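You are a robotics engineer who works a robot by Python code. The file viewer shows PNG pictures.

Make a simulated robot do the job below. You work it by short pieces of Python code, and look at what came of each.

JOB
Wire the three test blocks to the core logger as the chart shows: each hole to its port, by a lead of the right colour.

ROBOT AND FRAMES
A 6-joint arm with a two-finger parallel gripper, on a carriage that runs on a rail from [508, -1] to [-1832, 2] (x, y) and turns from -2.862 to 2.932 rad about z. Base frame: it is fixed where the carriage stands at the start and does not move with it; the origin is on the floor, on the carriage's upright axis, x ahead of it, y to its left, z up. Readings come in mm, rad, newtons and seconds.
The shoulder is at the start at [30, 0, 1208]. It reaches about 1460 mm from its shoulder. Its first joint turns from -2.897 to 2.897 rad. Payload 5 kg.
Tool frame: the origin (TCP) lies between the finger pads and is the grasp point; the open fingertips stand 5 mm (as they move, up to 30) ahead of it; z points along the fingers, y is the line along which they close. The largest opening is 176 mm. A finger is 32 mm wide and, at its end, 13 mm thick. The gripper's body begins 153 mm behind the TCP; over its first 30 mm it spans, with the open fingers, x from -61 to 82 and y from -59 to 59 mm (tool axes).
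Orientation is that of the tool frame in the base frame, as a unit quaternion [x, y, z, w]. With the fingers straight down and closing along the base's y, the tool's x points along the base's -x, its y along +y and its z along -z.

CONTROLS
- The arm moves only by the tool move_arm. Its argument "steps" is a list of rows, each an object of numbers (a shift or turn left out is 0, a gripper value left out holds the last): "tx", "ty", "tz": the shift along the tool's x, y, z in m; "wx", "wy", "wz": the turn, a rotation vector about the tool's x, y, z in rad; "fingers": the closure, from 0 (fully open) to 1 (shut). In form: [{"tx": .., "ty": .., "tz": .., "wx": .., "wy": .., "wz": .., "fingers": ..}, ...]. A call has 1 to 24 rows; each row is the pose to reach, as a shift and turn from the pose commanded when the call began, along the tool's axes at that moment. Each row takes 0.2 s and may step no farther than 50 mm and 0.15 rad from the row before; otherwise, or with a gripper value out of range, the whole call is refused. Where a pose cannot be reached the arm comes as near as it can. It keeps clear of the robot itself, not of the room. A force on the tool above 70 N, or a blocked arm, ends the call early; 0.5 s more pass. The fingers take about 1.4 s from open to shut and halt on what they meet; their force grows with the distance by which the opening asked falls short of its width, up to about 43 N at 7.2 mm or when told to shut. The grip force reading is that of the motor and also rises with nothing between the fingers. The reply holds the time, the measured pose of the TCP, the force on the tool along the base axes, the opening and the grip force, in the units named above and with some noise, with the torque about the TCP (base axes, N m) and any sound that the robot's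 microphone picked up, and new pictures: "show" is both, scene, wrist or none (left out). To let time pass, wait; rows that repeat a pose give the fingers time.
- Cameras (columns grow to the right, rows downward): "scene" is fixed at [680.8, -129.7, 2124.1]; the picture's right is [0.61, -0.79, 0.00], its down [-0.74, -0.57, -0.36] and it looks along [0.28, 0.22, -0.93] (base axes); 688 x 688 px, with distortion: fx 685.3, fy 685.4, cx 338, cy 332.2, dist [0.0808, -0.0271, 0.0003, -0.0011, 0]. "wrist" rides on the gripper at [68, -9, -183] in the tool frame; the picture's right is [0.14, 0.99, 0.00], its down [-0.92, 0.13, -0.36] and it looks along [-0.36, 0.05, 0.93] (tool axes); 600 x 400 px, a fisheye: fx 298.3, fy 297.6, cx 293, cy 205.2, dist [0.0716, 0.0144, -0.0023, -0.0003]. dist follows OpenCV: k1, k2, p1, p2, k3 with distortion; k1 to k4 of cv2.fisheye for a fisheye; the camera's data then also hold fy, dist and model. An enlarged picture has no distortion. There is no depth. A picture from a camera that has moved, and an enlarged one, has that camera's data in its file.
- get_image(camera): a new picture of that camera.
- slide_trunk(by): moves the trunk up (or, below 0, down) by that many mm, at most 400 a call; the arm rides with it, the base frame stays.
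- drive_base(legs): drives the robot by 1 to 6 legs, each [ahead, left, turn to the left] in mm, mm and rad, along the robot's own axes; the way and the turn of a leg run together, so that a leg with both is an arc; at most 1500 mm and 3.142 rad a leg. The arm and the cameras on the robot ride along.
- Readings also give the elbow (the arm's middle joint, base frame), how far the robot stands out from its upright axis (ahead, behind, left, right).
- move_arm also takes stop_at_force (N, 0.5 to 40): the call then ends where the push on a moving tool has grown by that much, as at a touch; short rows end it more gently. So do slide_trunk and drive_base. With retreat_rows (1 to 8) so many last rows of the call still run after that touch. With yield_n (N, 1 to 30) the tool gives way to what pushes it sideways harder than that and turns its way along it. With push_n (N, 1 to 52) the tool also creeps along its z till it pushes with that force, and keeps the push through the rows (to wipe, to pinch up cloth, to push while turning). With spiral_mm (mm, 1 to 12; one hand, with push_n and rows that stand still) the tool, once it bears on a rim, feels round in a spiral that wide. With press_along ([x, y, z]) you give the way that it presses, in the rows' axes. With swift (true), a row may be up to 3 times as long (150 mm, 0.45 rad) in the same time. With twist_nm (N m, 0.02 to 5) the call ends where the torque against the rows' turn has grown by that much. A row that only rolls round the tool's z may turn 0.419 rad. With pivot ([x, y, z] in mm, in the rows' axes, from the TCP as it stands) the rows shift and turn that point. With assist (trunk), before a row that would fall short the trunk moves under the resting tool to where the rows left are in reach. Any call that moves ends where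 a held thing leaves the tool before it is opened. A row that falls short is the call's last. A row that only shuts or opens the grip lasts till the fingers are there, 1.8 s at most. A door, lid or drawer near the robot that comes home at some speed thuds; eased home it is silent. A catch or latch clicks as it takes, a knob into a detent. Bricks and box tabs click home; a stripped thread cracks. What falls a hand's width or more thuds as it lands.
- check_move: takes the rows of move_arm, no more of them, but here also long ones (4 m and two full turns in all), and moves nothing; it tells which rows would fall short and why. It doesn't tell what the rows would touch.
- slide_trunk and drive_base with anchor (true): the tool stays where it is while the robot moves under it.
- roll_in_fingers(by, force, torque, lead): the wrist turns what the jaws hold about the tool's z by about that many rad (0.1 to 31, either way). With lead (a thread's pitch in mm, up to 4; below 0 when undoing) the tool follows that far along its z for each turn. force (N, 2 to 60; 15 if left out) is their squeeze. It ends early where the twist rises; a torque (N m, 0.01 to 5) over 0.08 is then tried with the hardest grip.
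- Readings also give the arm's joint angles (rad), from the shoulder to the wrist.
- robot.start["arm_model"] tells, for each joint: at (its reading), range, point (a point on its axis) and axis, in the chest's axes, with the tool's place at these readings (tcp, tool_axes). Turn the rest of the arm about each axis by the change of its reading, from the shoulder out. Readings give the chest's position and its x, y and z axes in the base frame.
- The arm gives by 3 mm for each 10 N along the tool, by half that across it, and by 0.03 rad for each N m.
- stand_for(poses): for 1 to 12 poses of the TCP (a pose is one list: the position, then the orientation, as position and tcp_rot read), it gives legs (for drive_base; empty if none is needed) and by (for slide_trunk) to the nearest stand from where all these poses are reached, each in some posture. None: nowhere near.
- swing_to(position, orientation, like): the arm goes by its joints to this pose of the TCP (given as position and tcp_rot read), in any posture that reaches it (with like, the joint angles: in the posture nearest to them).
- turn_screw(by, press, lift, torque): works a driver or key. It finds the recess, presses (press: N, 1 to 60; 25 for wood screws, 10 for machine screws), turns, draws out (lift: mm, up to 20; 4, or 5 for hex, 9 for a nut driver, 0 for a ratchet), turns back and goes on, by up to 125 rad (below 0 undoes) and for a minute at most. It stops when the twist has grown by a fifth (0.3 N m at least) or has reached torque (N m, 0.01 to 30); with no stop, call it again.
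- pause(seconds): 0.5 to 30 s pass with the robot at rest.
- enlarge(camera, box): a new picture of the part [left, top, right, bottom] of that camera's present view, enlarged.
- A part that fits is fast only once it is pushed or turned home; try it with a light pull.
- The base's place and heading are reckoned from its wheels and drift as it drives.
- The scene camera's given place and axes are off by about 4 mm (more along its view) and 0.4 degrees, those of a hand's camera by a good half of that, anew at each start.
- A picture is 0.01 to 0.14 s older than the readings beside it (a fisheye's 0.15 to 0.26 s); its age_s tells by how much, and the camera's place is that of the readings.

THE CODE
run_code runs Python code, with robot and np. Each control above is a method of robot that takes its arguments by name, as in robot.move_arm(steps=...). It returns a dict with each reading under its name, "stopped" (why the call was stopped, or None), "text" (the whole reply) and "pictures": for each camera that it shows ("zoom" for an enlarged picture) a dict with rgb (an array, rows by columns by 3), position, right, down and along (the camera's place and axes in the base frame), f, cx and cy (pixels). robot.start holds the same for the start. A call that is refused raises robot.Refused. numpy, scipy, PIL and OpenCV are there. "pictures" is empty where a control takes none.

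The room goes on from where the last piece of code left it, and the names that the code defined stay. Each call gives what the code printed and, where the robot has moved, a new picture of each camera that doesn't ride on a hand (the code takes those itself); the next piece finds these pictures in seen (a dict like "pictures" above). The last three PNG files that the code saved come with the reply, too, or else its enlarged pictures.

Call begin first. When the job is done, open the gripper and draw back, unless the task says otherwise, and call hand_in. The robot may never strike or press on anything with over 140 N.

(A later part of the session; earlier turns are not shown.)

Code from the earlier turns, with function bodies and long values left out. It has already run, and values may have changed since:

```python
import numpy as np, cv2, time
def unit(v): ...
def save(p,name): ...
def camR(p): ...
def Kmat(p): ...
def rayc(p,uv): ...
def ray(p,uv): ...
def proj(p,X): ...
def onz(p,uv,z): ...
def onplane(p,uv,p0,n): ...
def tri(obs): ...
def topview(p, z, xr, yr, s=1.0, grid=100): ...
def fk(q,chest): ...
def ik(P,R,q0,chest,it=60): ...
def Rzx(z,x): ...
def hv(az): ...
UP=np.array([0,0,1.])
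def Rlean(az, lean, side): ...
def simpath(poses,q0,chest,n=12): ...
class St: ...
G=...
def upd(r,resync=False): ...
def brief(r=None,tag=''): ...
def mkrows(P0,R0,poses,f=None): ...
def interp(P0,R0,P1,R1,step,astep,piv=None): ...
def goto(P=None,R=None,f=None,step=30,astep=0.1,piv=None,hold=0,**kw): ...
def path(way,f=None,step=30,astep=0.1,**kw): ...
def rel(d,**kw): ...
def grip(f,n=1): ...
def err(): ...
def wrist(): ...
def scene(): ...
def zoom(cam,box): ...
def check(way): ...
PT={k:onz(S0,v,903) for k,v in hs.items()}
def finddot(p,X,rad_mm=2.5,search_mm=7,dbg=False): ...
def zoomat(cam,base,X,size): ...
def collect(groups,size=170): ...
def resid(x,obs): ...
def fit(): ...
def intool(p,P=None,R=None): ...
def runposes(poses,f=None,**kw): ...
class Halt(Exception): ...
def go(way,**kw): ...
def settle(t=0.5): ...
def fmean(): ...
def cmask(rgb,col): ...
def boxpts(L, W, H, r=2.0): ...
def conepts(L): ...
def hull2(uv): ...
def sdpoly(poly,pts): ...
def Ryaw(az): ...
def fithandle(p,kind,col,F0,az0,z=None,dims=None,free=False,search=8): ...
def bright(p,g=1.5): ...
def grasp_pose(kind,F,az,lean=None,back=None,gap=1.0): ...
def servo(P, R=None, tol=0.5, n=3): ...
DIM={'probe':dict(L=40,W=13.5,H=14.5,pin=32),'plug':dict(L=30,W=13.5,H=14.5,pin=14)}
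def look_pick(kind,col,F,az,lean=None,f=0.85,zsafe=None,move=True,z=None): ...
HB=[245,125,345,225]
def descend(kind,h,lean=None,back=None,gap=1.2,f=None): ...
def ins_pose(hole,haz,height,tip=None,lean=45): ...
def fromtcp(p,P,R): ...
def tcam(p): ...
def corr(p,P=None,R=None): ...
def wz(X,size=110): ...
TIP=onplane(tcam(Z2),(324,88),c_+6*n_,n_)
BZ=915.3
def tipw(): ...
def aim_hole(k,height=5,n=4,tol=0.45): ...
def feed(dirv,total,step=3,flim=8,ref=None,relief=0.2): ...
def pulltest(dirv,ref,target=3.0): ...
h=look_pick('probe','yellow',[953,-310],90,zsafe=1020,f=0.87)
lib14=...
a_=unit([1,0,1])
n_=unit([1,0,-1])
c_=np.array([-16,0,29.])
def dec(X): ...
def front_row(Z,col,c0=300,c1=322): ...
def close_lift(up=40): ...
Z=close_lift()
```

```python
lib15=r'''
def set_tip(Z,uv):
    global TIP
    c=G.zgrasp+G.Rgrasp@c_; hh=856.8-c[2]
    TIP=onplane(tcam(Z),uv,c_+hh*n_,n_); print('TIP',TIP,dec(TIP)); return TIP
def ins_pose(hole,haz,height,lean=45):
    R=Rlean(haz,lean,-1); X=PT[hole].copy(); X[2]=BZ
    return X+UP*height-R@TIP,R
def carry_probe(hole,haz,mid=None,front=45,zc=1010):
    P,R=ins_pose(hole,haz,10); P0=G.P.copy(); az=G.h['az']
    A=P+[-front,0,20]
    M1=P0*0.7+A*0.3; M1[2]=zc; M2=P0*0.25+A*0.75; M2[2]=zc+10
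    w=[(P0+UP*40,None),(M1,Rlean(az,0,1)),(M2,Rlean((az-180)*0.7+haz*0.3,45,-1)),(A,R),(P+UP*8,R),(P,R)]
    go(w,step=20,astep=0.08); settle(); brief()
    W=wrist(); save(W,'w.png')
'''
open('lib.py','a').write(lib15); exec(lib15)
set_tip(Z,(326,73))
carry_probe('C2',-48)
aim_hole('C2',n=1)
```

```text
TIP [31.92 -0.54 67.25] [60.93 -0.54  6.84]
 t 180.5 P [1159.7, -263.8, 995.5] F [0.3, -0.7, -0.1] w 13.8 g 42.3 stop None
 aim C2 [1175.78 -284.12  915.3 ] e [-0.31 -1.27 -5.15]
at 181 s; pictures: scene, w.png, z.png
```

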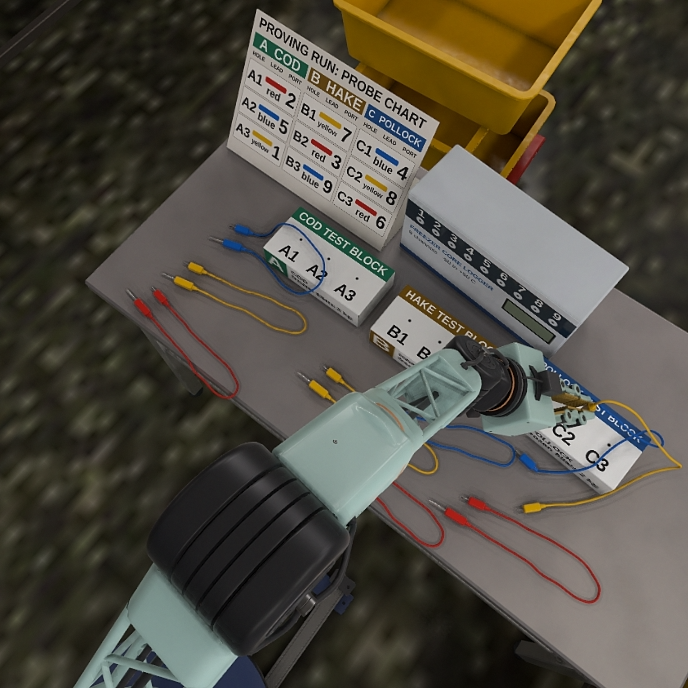

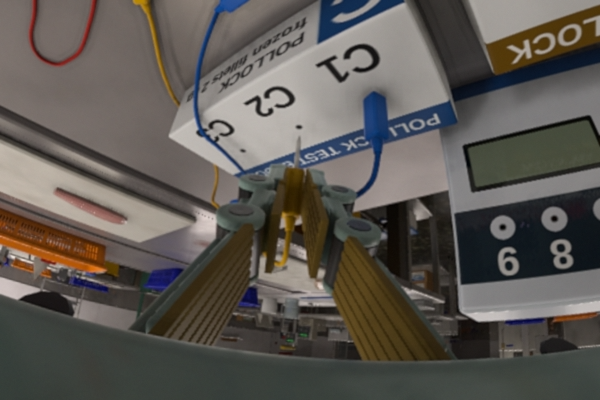

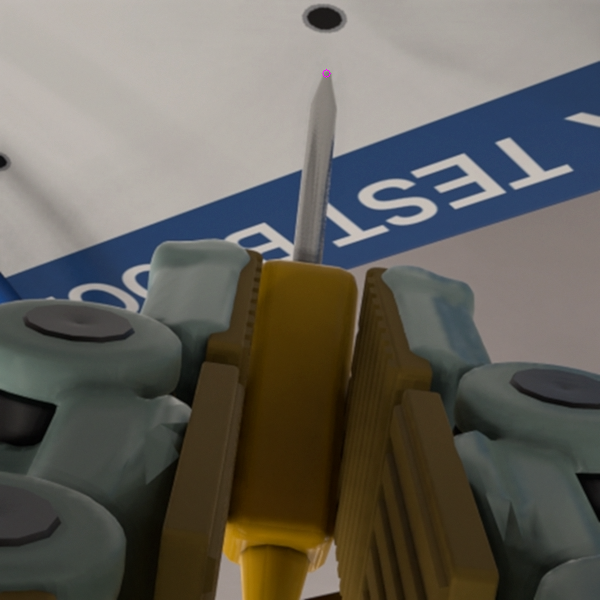

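```python
lib16=r'''
def insert_probe(k):
    aim_hole(k,height=4,n=4,tol=0.7)
    ref=PT[k].copy()
    r=feed(-UP,12,step=4,flim=5,ref=ref,relief=0.15)
    d=(ref-tipw())[2]
    if d<4.5: 
        save(bright(zoom('wrist',HB),1.1),'z2.png'); raise Halt('not in the hole')
    r=feed(-UP,16,step=4,flim=13,ref=ref)
    r=feed(-UP,18,step=2,flim=14,ref=ref)
    G.ref=ref
    Z=zoom('wrist',HB); save(bright(Z,1.3),'z2.png')
def release_probe(k,f=0.85):
    ok=pulltest(-UP,G.ref)
    if not ok: raise Halt('pull')
    grip(f,2); brief()
    go([(G.P-G.R[:,2]*45,None)],step=10); go([(G.P-G.R[:,2]*40+UP*30,None)],step=20)
    settle(); Z2,W=wz(PT[k]+UP*20,130); save(bright(Z2,1.2),'z2.png')
'''
open('lib.py','a').write(lib16); exec(lib16)
insert_probe('C2')
```

```text
aim C2 [1175.89 -284.14  915.3 ] e [-0.3  -1.29 -6.15]
 aim C2 [1174.26 -283.66  915.3 ] e [-1.13  1.38  0.25]
 aim C2 [1175.56 -284.69  915.3 ] e [ 0.17 -0.14 -0.65]
  depth -1.2 off [-0.37  1.34  0.  ] F [-0.08  0.18 -0.16]
  depth 2.6 off [-0.47  1.44  0.  ] F [-0.19 -0.17  0.04]
  depth 6.1 off [-1.83 -0.19  0.  ] F [-0.25  2.38 -0.37]
  depth 10.3 off [-0.79  1.87  0.  ] F [-1.28 -0.9   0.79]
  depth 12.9 off [-1.36  1.62  0.  ] F [-1.44  0.86  1.86]
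  depth 18.0 off [-0.95  1.96  0.  ] F [-0.5  -0.28  2.95]
  depth 20.3 off [-2.63  2.1   0.  ] F [-1.3  -0.36  6.86]
  depth 22.7 off [-0.19  2.98  0.  ] F [-0.49 -0.72  7.05]
  depth 24.3 off [-0.88  1.46  0.  ] F [-1.63  0.39  6.3 ]
  depth 26.8 off [-1.38  2.23  0.  ] F [-0.07 -0.61  5.97]
  depth 28.8 off [-1.61  0.6   0.  ] F [ 0.45 -1.45  5.24]
   >> ['heard: snap']
  depth 31.4 off [-1.61  1.57  0.  ] F [ 0.76 -0.83  4.52]
  depth 32.3 off [-2.17  1.47  0.  ] F [-0.72  0.28  4.68]
  depth 32.3 off [-2.35  1.5   0.  ] F [0.4  0.51 8.91]
  depth 32.4 off [-2.35  1.56  0.  ] F [ 0.34  1.63 12.24]
OFF TARGET [-0.06 -0.27  8.29] [-0.69 -0.65  0.22]
  depth 32.3 off [-1.88  1.38  0.  ] F [-0.71 -1.18 16.48]
at 205 s; pictures: scene, z.png, z2.png
```

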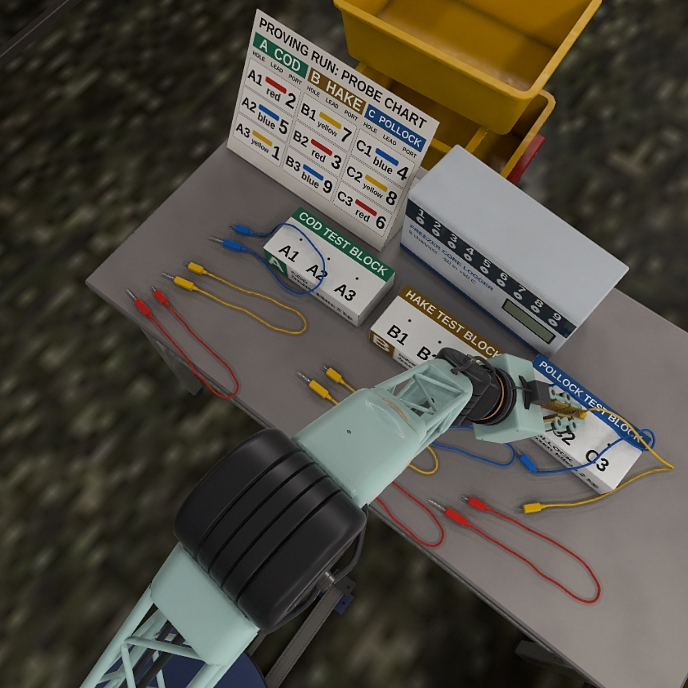

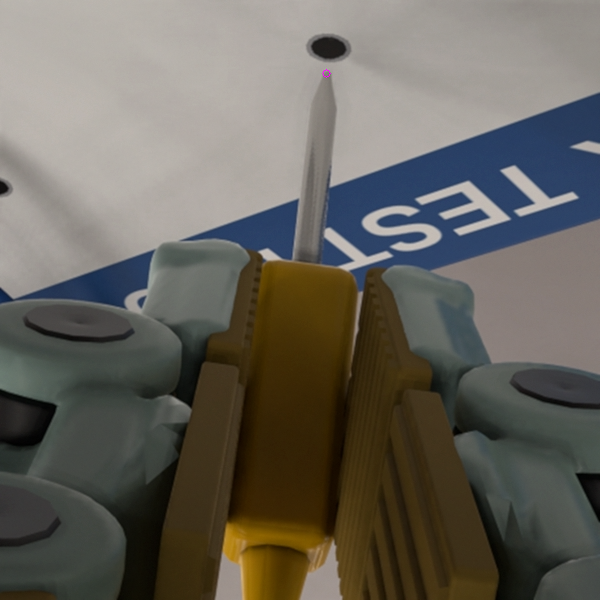

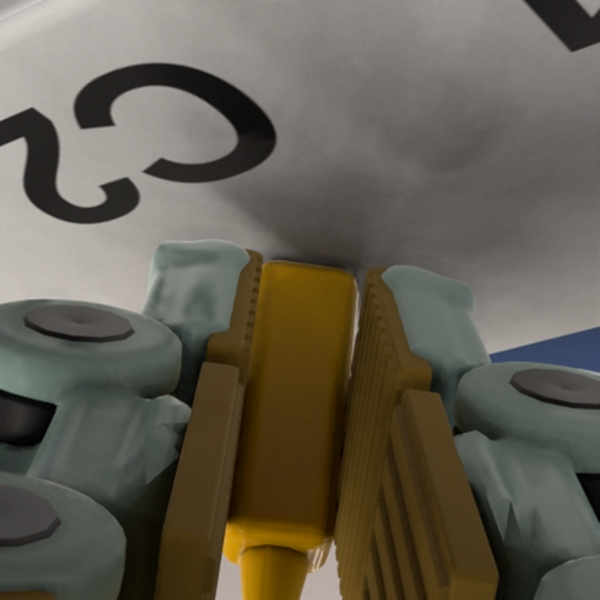

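```python
G.P=G.P-np.array([-0.06,-0.27,8.29])
src=open('lib.py').read()
i=src.rindex('def runposes'); j=src.index('KNOWN=',i)
new=src[i:j].replace("elif np.linalg.norm(e)>8 or np.linalg.norm(a)>2:","elif np.linalg.norm(e)>7+0.5*np.linalg.norm(r['contact_force']) or np.linalg.norm(a)>2.5:")
open('lib.py','a').write('\n'+new); exec(new)
release_probe('C2'); print(err())
upd(G.last,True)
go([(G.P+UP*70+[-30,0,0],None),([980,-240,1080],Rlean(90,0,1))])
h=look_pick('probe','red',[913,-193],97,zsafe=1000,f=0.86)
```

```text
pull depth 32.3 F [-2.28  0.29 14.13]
  pull depth 32.4 F [-1.59  0.19  7.96]
  pull depth 33.0 F [-1.47  0.82  5.68]
  pull depth 33.0 F [-0.12  0.08  0.39]
  pull depth 32.9 F [ 0.47 -0.38 -2.19]
  pull depth 33.4 F [-1.21  1.65 -2.39]
  rest depth 32.8 F [ 1.38 -0.31  1.93]
 t 213.8 P [1160.7, -264.7, 953.8] F [-0.5, -0.1, 0.1] w 26.7 g 0.3 stop None
(array([ 0.5 , -1.9 ,  1.16]), array([ 0.63,  0.46, -0.37]))
fit [ 910.91 -194.9   856.5 ] 96.1 fill 0.995
at 224 s; pictures: scene, z2.png, z.png, w.png
```

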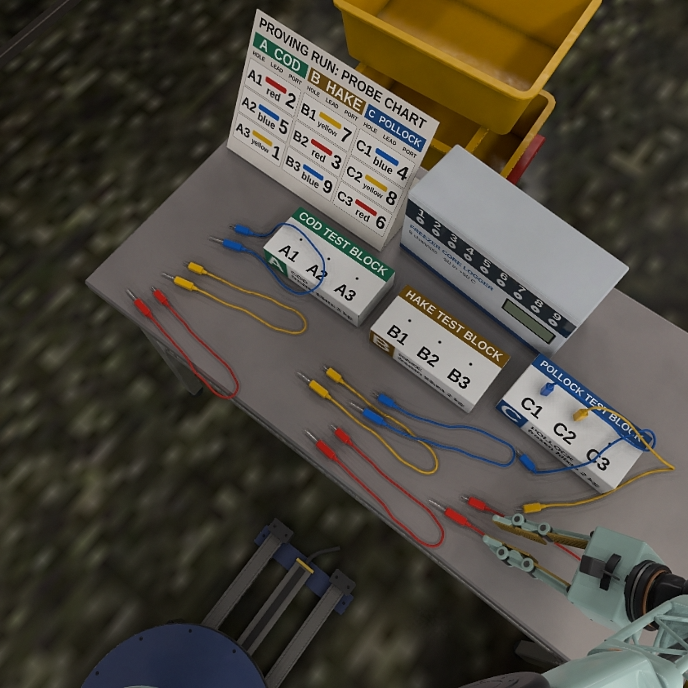

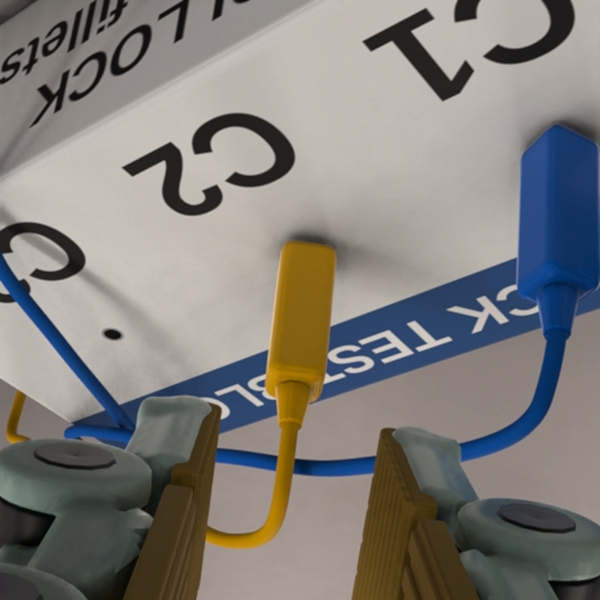

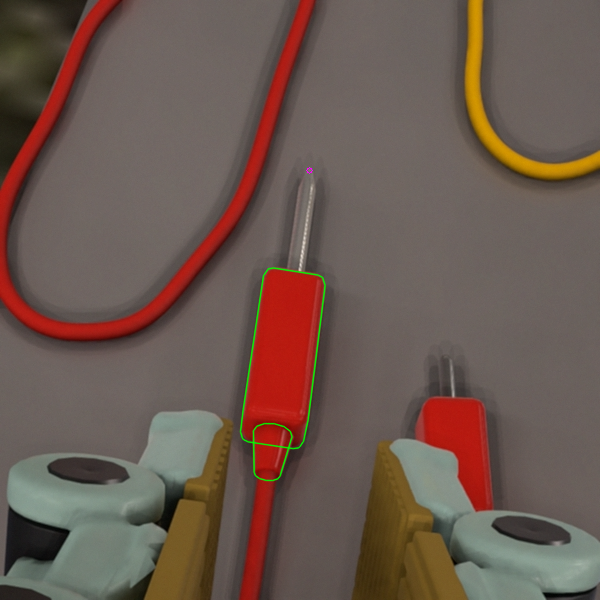

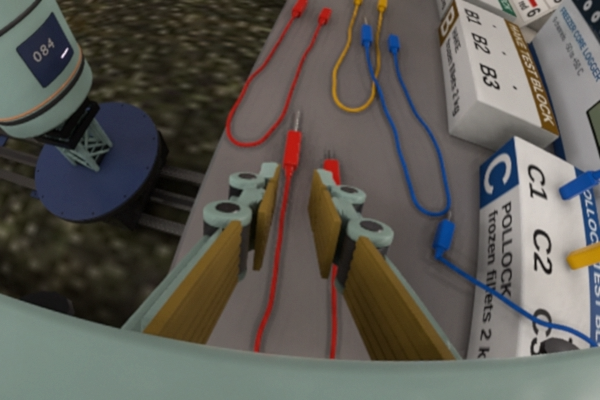

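```python
lib17=r'''
def pick_probe(h,col,f=None,gap=1.2):
    Z=descend('probe',h,f=f,back=27.5,gap=gap)
    fr=front_row(Z,col); print('front row',fr)
    if fr is None: raise Halt('no handle')
    d=(270-fr)/6.5
    if abs(d)>8: raise Halt('far off')
    if abs(d)>1.0: goto(G.P+hv(h['az'])*d,hold=1)
    Z=close_lift(); print('front row',front_row(Z,col))
    return Z
'''
open('lib.py','a').write(lib17); exec(lib17)
Z=pick_probe(h,'red')
Zs=zoom('scene',[540,370,688,518]); save(bright(Zs,1.2),'s.png')
```

```text
at grasp, residual [-1.27 -0.28 -1.08] F [-0.2, -0.3, 0.2]
front row 256
closed t 232.3 P [915.0, -229.3, 884.0] F [0.2, 0.2, -0.8] w 14.4 g 42.7 stop None
lifted t 233.6 P [917.0, -228.6, 922.3] F [-0.7, 0.7, -0.6] w 14.4 g 42.9 stop None
front row 277
at 234 s; pictures: scene, z.png, s.png
```

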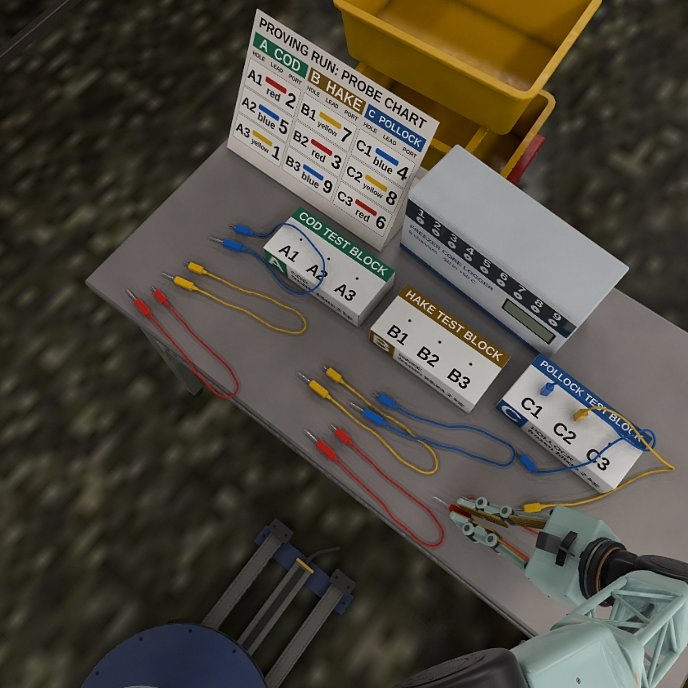

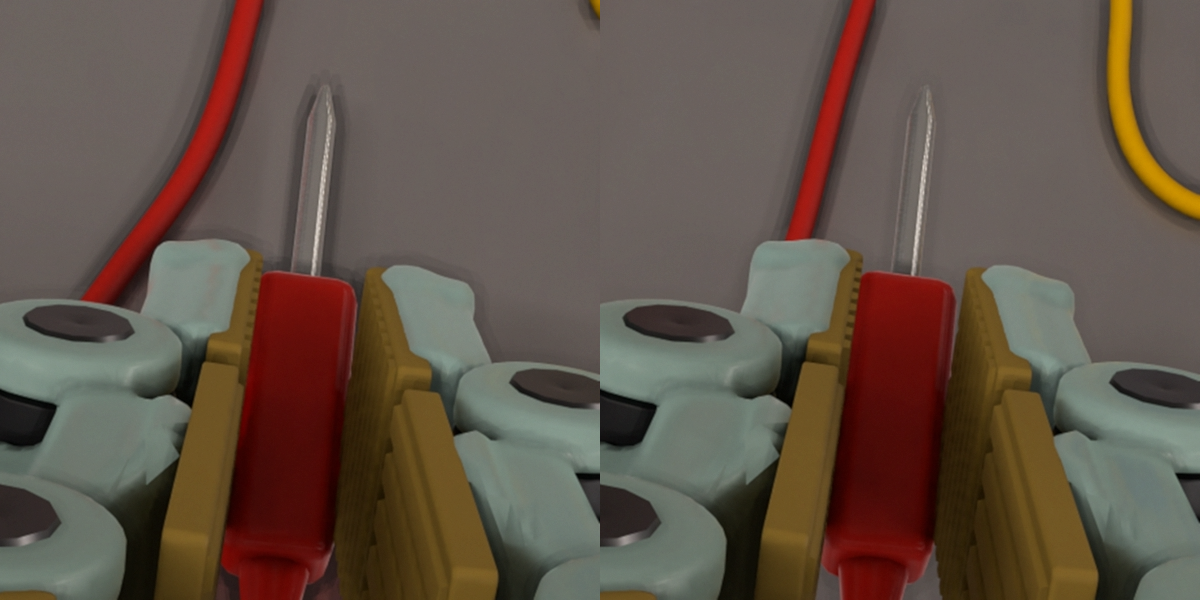

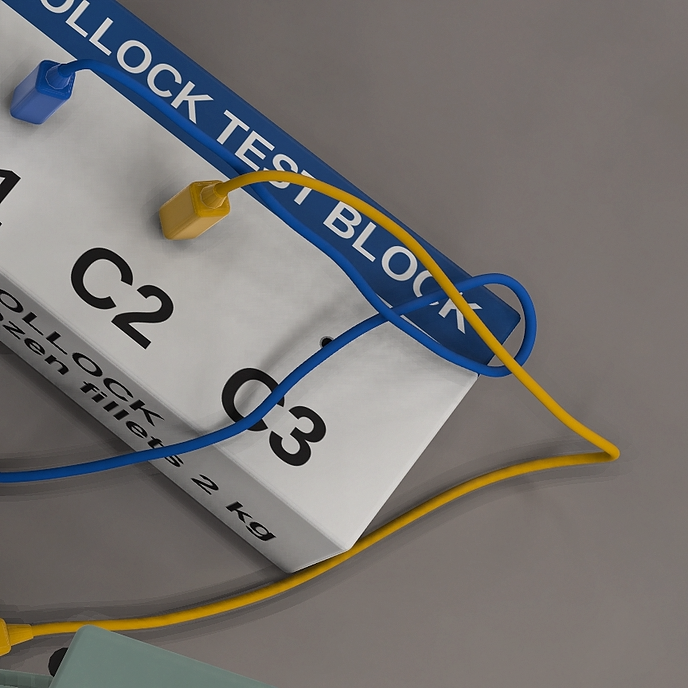

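```python
r=goto(G.zgrasp+UP*3,step=8); r=goto(G.P+(G.zgrasp-G.Pm)*[0,0,1]+UP*0.3,step=1.5,stop_at_force=4,hold=1); brief()
grip(0.85,2)
go([(G.P+UP*60,None)],step=15)
h=look_pick('probe','blue',[968,30],100,zsafe=960,f=0.87)
```

```text
t 236.4 P [914.0, -229.5, 884.2] F [0.0, 0.7, -0.2] w 14.4 g 42.3 stop None
fit [965.34  29.84 856.5 ] 95.7 fill 0.951
at 241 s; pictures: scene, z.png, w.png
```

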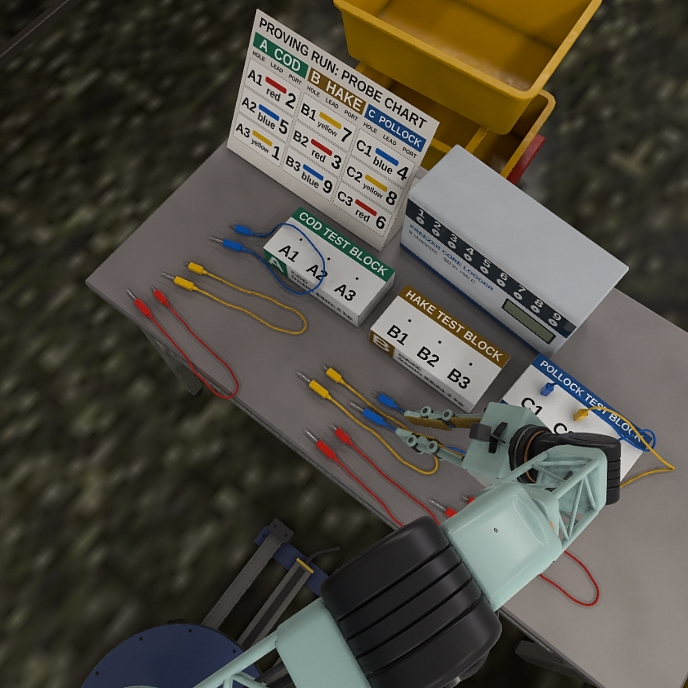

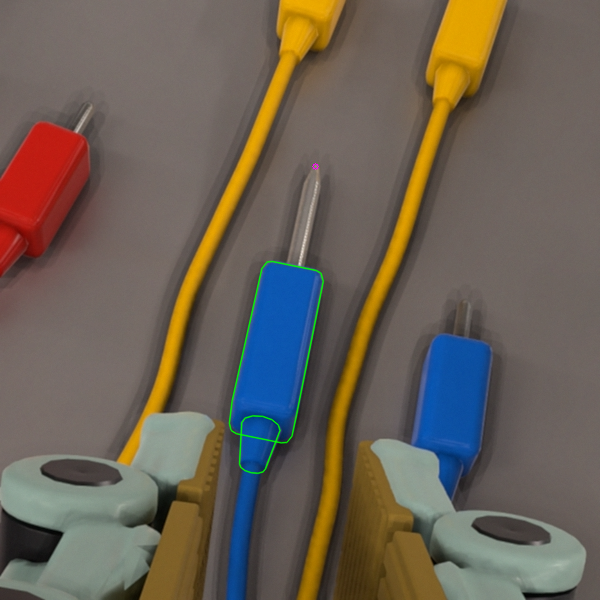

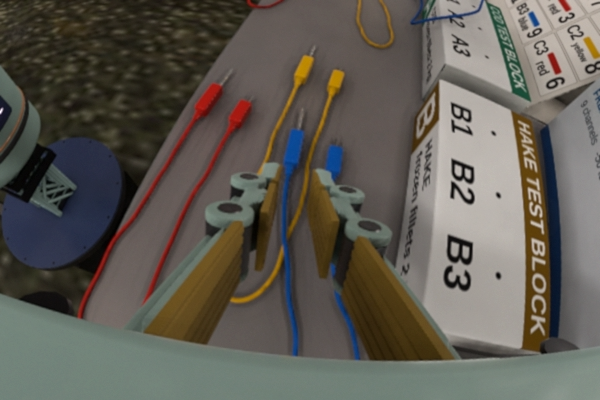

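```python
Z=pick_probe(h,'blue',f=0.88,gap=4.6)
```

```text
at grasp, residual [-0.8   0.73 -0.98] F [-0.6, 0.4, 0.1]
front row 281
closed t 248.0 P [968.2, -8.7, 887.5] F [0.0, 0.0, -0.5] w 14.1 g 42.5 stop None
lifted t 249.2 P [969.4, -8.3, 927.7] F [0.0, -0.3, 0.5] w 14.1 g 42.4 stop None
front row 271
at 250 s; pictures: scene, z.png
```

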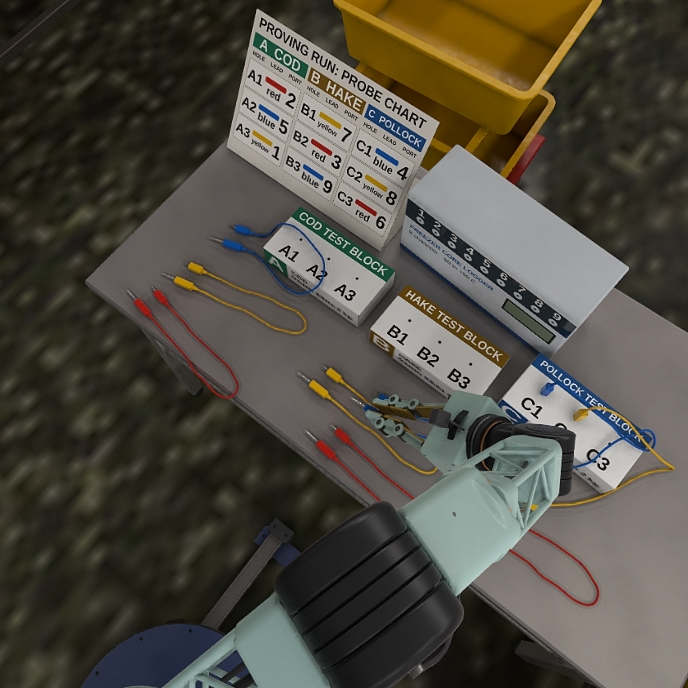

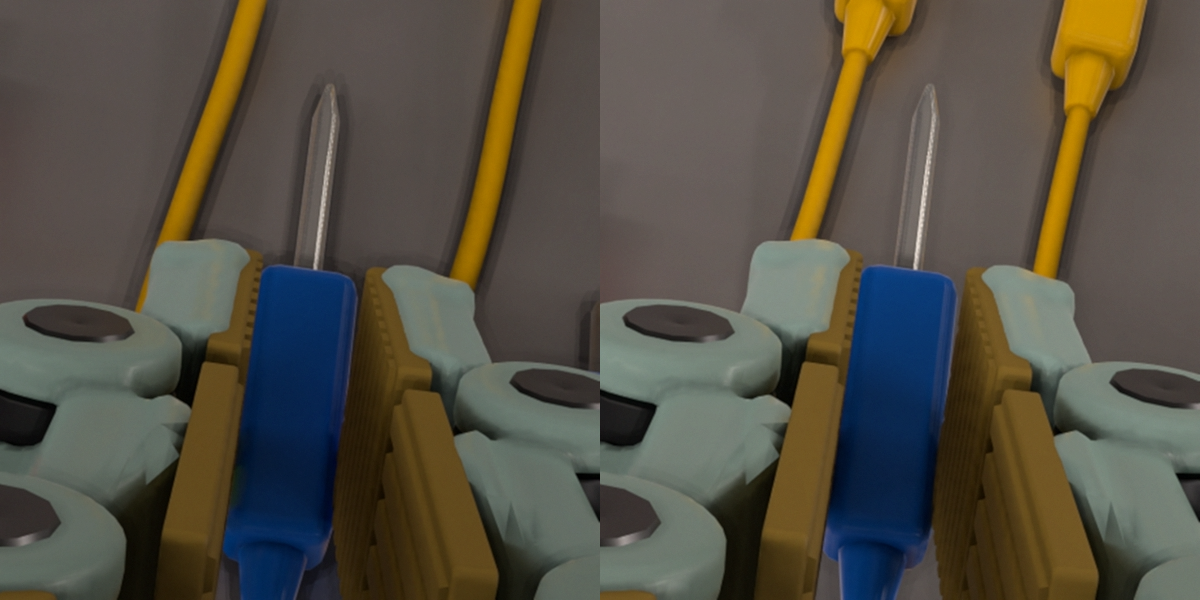

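```python
set_tip(Z,(331,84))
carry_probe('B3',-72)
aim_hole('B3',n=1)
```

```text
TIP [29.66  0.64 73.07] [63.45  0.64  1.13]
 t 256.8 P [1135.7, -49.2, 994.9] F [-0.2, -0.1, -0.5] w 14.1 g 42.8 stop None
 aim B3 [1146.36  -78.88  915.3 ] e [ 0.99 -0.79 -1.86]
at 257 s; pictures: scene, w.png, z.png
```

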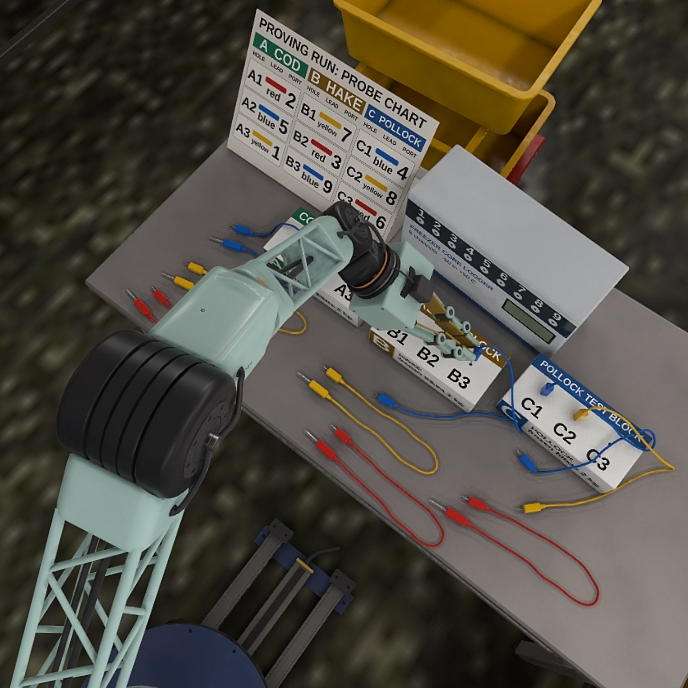

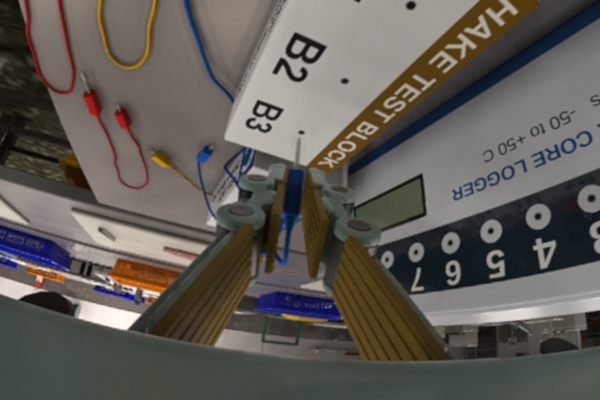

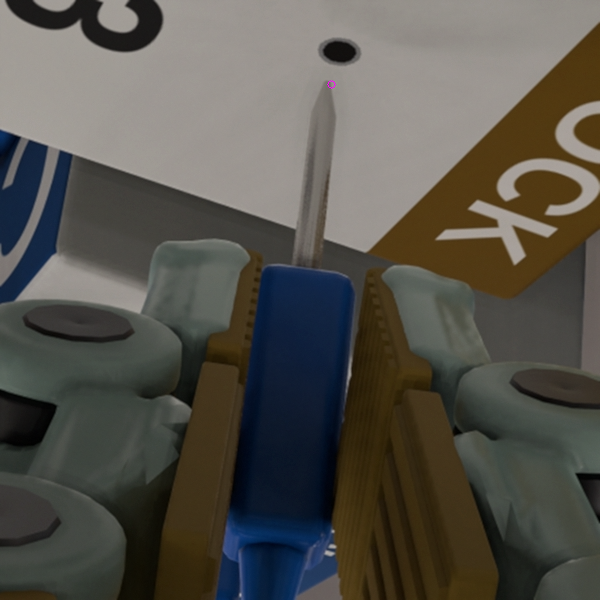

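```python
upd(G.last,True)
set_tip(Z,(329,82))
insert_probe('B3')
```

```text
TIP [29.88  0.32 73.29] [63.75  0.32  1.13]
 aim B3 [1146.35  -78.87  915.3 ] e [ 1.29 -0.67 -2.56]
 aim B3 [1147.6   -82.63  915.3 ] e [ 1.14 -3.65 -3.13]
 aim B3 [1147.14  -80.83  915.3 ] e [-1.32  0.25 -0.73]
 aim B3 [1145.12  -79.69  915.3 ] e [-0.24  0.81  1.04]
  depth -0.2 off [ 0.94 -1.71  0.  ] F [-0.34  0.    0.08]
  depth 3.5 off [ 1.17 -1.58  0.  ] F [-0.02  3.02  1.45]
  depth 9.2 off [ 1.67 -0.88  0.  ] F [-1.14  2.06  0.08]
  depth 11.7 off [ 1.59 -0.56  0.  ] F [-1.25  1.89  0.97]
  depth 14.3 off [ 1.97 -1.13  0.  ] F [0.69 1.64 2.31]
  depth 18.4 off [ 0.03 -0.02  0.  ] F [ 1.78 -0.36  3.1 ]
  depth 20.2 off [ 2.73 -0.62  0.  ] F [-0.49  1.36  7.7 ]
  depth 22.7 off [ 0.2  -0.33  0.  ] F [-1.18  1.    6.52]
  depth 25.2 off [1.99 0.48 0.  ] F [-0.04 -0.31  6.72]
  depth 27.2 off [1.49 0.51 0.  ] F [-0.73  0.58  6.69]
  depth 28.6 off [1.75 0.3  0.  ] F [ 0.41 -0.42  6.81]
  depth 30.4 off [0.63 0.48 0.  ] F [-0.84  0.65  6.31]
   >> ['heard: snap']
  depth 32.5 off [3.25 0.1  0.  ] F [ 0.29 -0.31  6.6 ]
  depth 33.5 off [1.15 0.29 0.  ] F [-0.16 -0.46  8.59]
  depth 33.5 off [1.23 0.14 0.  ] F [-1.37  0.32 14.52]
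at 280 s; pictures: scene, z.png, z2.png
```

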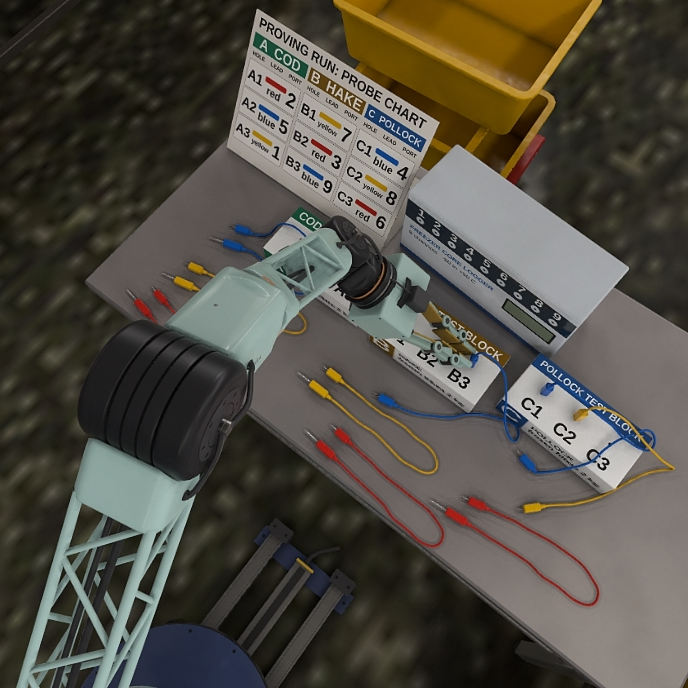

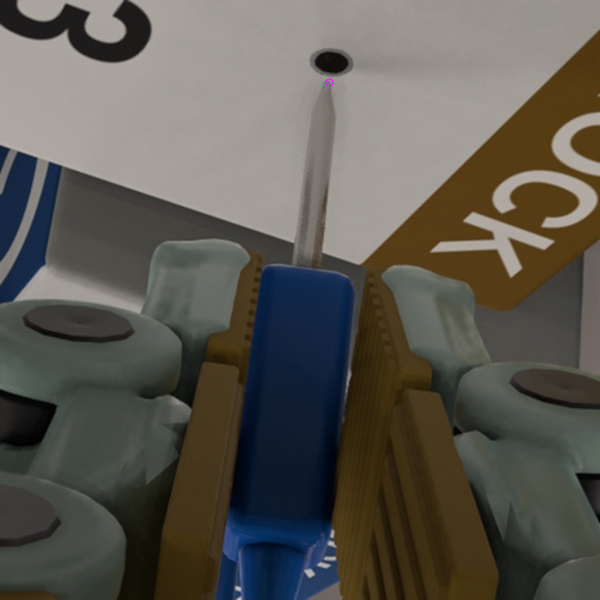

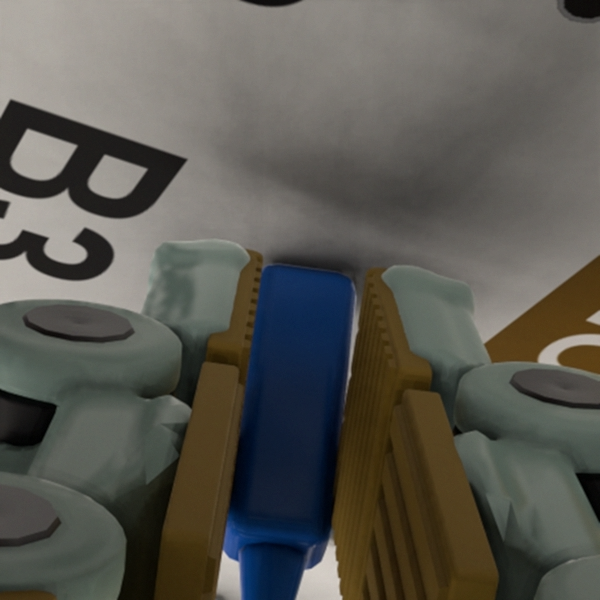

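```python
release_probe('B3'); upd(G.last,True)
go([(G.P+UP*60+[-30,0,0],None),([960,0,1070],Rlean(90,0,1))])
h=look_pick('probe','red',[866,65],86,zsafe=1000,f=0.85)
```

```text
pull depth 33.4 F [ 0.19 -1.02 11.94]
  pull depth 33.4 F [ 0.25 -0.92  7.7 ]
  pull depth 33.5 F [ 0.75 -0.52  0.88]
  pull depth 33.5 F [ 0.48 -0.93  0.35]
  pull depth 33.5 F [-0.33 -0.19 -3.08]
  rest depth 33.4 F [-0.5   0.43  0.34]
 t 287.3 P [1136.6, -49.5, 954.1] F [0.8, 0.8, -0.7] w 26.6 g 0.1 stop None
fit [865.88  61.44 856.5 ] 84.9 fill 0.996
at 298 s; pictures: scene, z2.png, z.png, w.png
```

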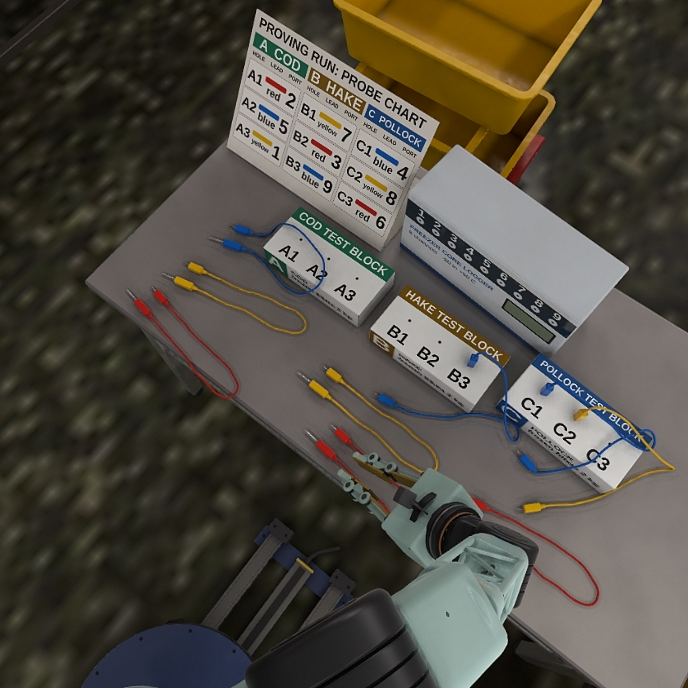

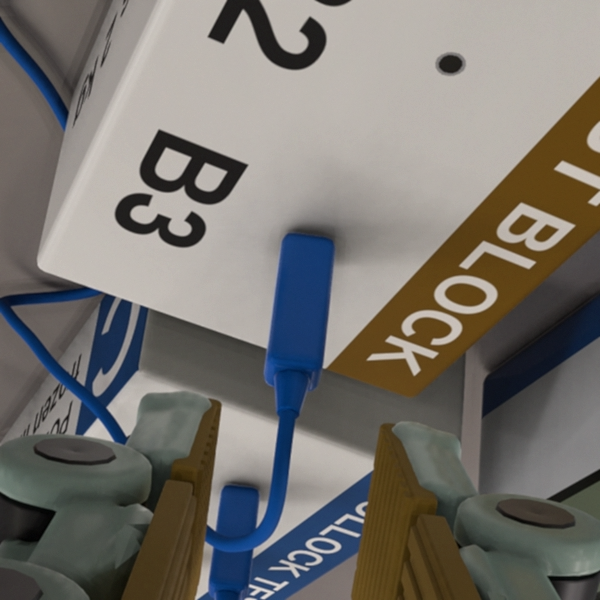

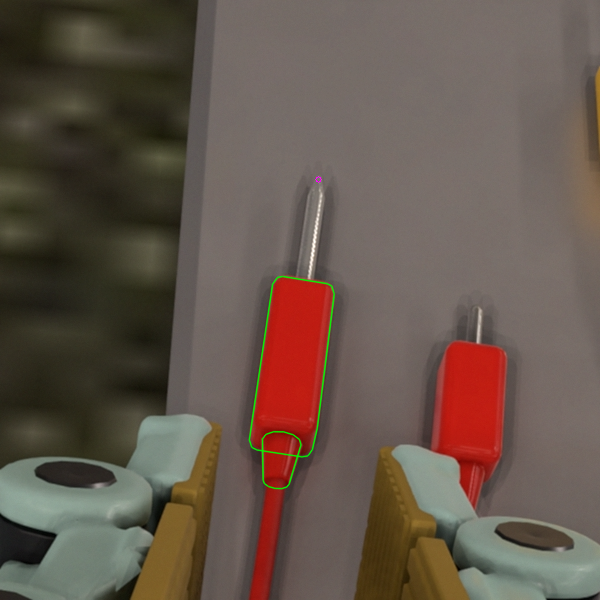

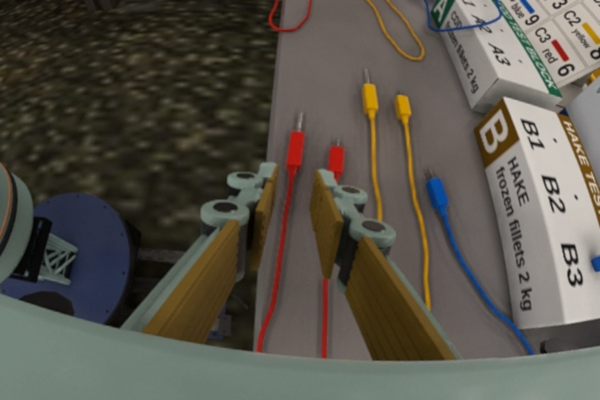

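```python
Z=pick_probe(h,'red',gap=0.8)
```

```text
at grasp, residual [ 0.34 -0.51  0.22] F [0.1, -0.8, -0.1]
front row 243
closed t 305.9 P [862.1, 28.4, 882.4] F [0.0, -0.6, 0.6] w 14.1 g 42.3 stop None
lifted t 307.2 P [863.1, 29.4, 921.5] F [-0.3, -1.0, -0.3] w 14.1 g 42.3 stop None
front row 267
at 308 s; pictures: scene, z.png
```

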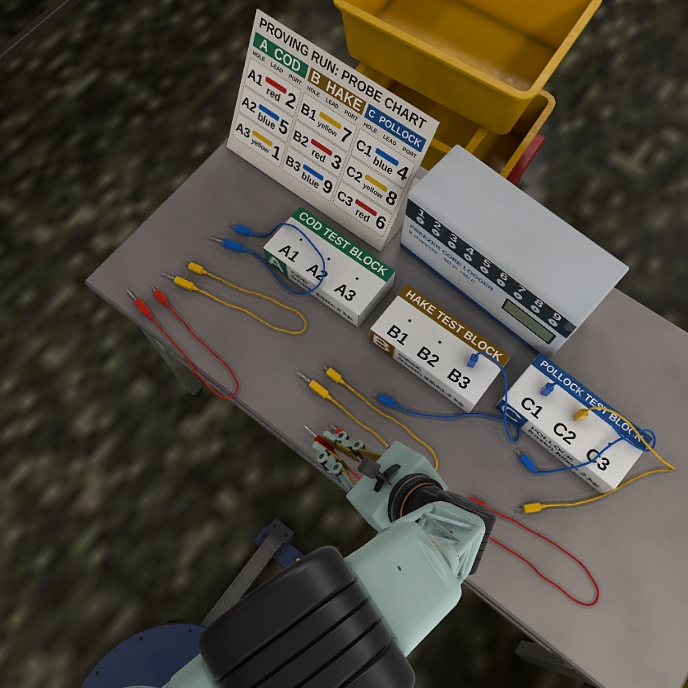

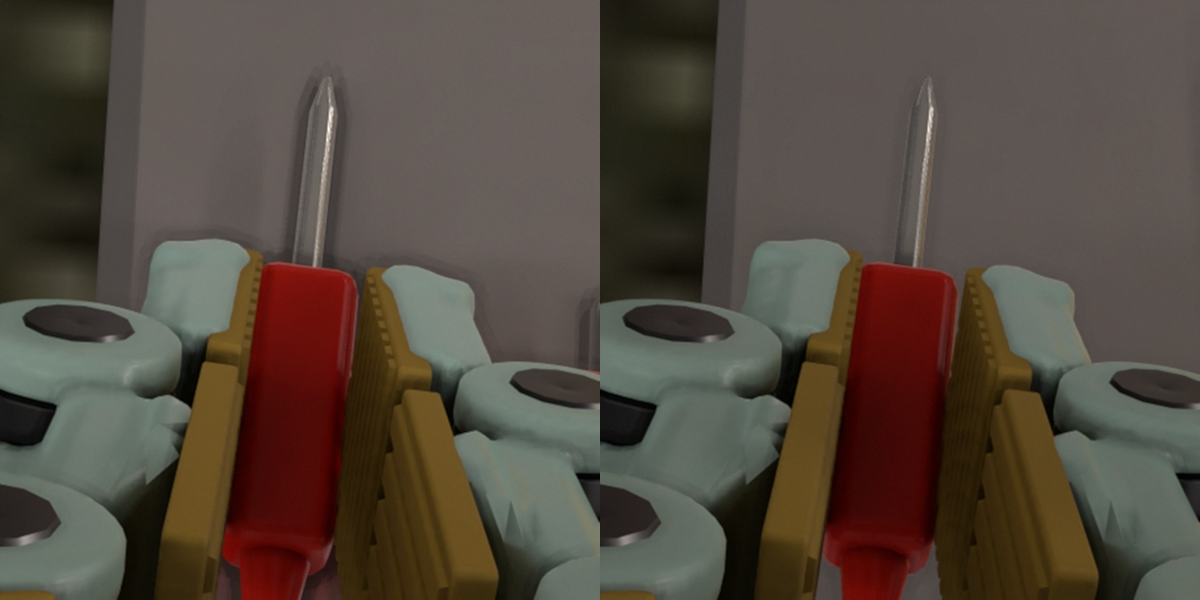

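```python
set_tip(Z,(329,75))
carry_probe('B2',-92); upd(G.last,True)
insert_probe('B2')
```

```text
TIP [31.62 -0.05 67.81] [61.12 -0.05  6.23]
 t 315.1 P [1149.8, 17.7, 994.0] F [0.5, 0.8, -0.9] w 14.1 g 42.6 stop None
 aim B2 [1147.18   -8.31  915.3 ] e [-2.14 -0.47 -4.48]
 aim B2 [1146.26  -11.08  915.3 ] e [ 0.04 -1.61 -2.62]
 aim B2 [1146.42   -9.51  915.3 ] e [-0.5  -0.33  0.88]
  depth -0.8 off [0.8  0.43 0.  ] F [ 0.06 -0.14 -0.43]
  depth 4.0 off [1.7  0.63 0.  ] F [ 0.23 -0.28 -0.44]
  depth 7.7 off [ 1.3  -0.77  0.  ] F [-0.07 -0.14 -0.04]
  depth 10.1 off [ 0.5  -0.38  0.  ] F [-0.53  1.36  0.12]
  depth 12.7 off [ 0.81 -0.95  0.  ] F [0.6  2.04 2.94]
  depth 17.9 off [ 0.3  -0.77  0.  ] F [0.16 0.03 1.83]
  depth 21.6 off [0.19 0.4  0.  ] F [ 0.57 -0.25  7.44]
  depth 23.0 off [ 0.69 -0.37  0.  ] F [-0.06  0.05  6.73]
  depth 24.2 off [1.19 0.43 0.  ] F [ 0.01 -0.58  6.95]
  depth 28.1 off [1.29 1.35 0.  ] F [-1.13  0.35  6.9 ]
  depth 29.3 off [-0.81  0.92  0.  ] F [0.63 0.21 6.08]
  depth 30.5 off [1.21 0.88 0.  ] F [0.48 0.51 6.53]
   >> ['heard: snap']
  depth 32.2 off [-0.51 -0.2   0.  ] F [-0.3  -0.83  6.87]
  depth 34.4 off [ 0.88 -0.23  0.  ] F [-0.82 -0.84 10.41]
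  depth 34.3 off [ 0.88 -0.23  0.  ] F [-0.23  1.35 13.02]
  depth 34.4 off [ 0.98 -0.35  0.  ] F [ 0.81  0.32 19.74]
at 338 s; pictures: scene, w.png, z.png, z2.png
```

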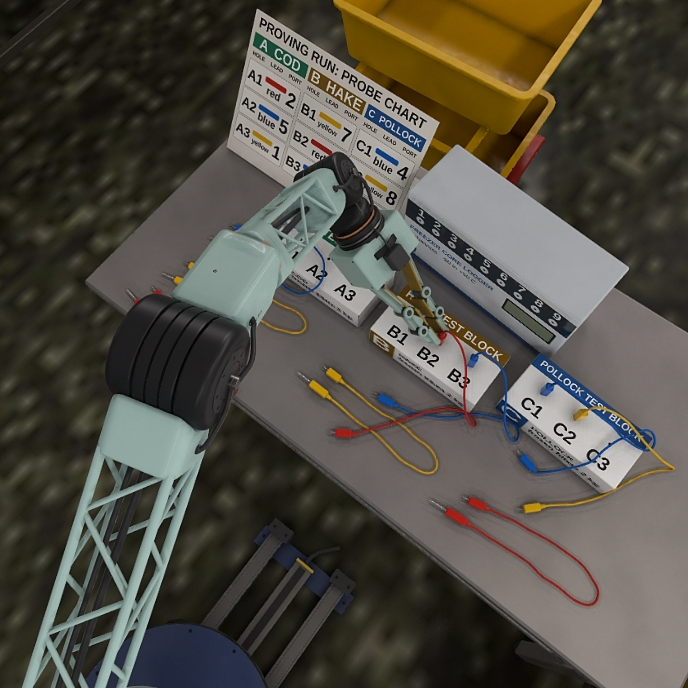

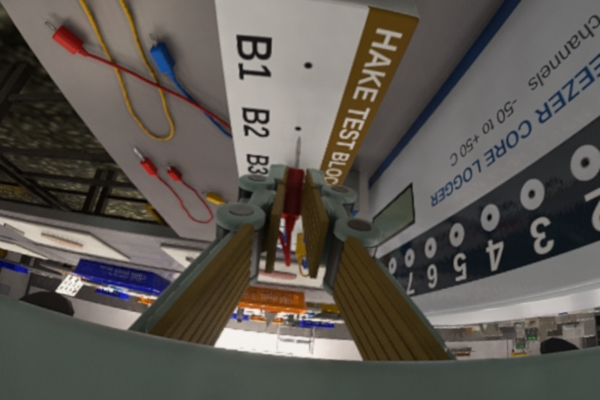

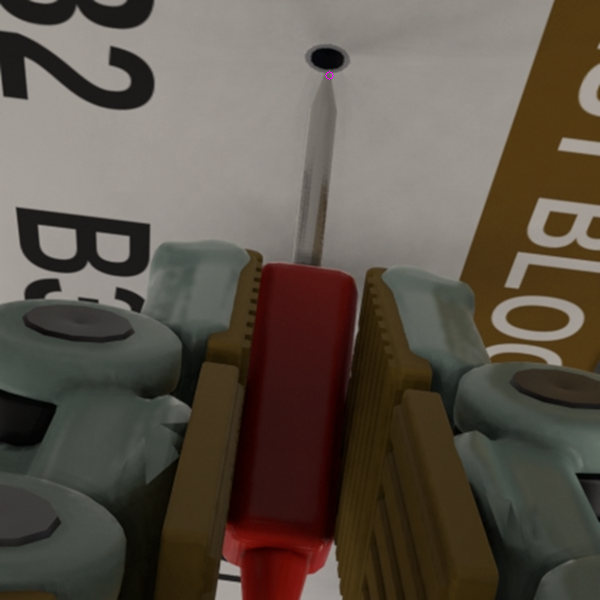

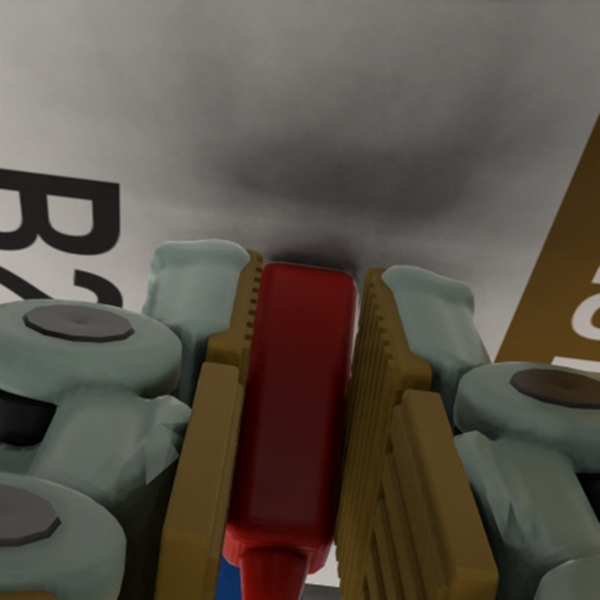

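```python
release_probe('B2'); upd(G.last,True)
go([(G.P+UP*50+[-50,0,0],None),([1000,110,1070],Rlean(90,0,1))])
h=look_pick('probe','yellow',[947,146],89,zsafe=1000,f=0.85)
```

```text
pull depth 34.4 F [ 0.89  0.23 13.18]
  pull depth 34.4 F [ 0.17  1.28 10.08]
  pull depth 34.4 F [1.07 0.85 6.02]
  pull depth 33.7 F [ 2.24  0.41 -1.2 ]
  pull depth 33.7 F [ 0.5   0.31 -2.96]
  rest depth 33.7 F [0.29 0.38 1.47]
 t 345.3 P [1148.4, 17.5, 950.7] F [-0.5, 0.0, 0.2] w 26.7 g 0.4 stop None
fit [948.19 143.38 856.5 ] 88.6 fill 0.973
at 355 s; pictures: scene, z2.png, z.png, w.png
```

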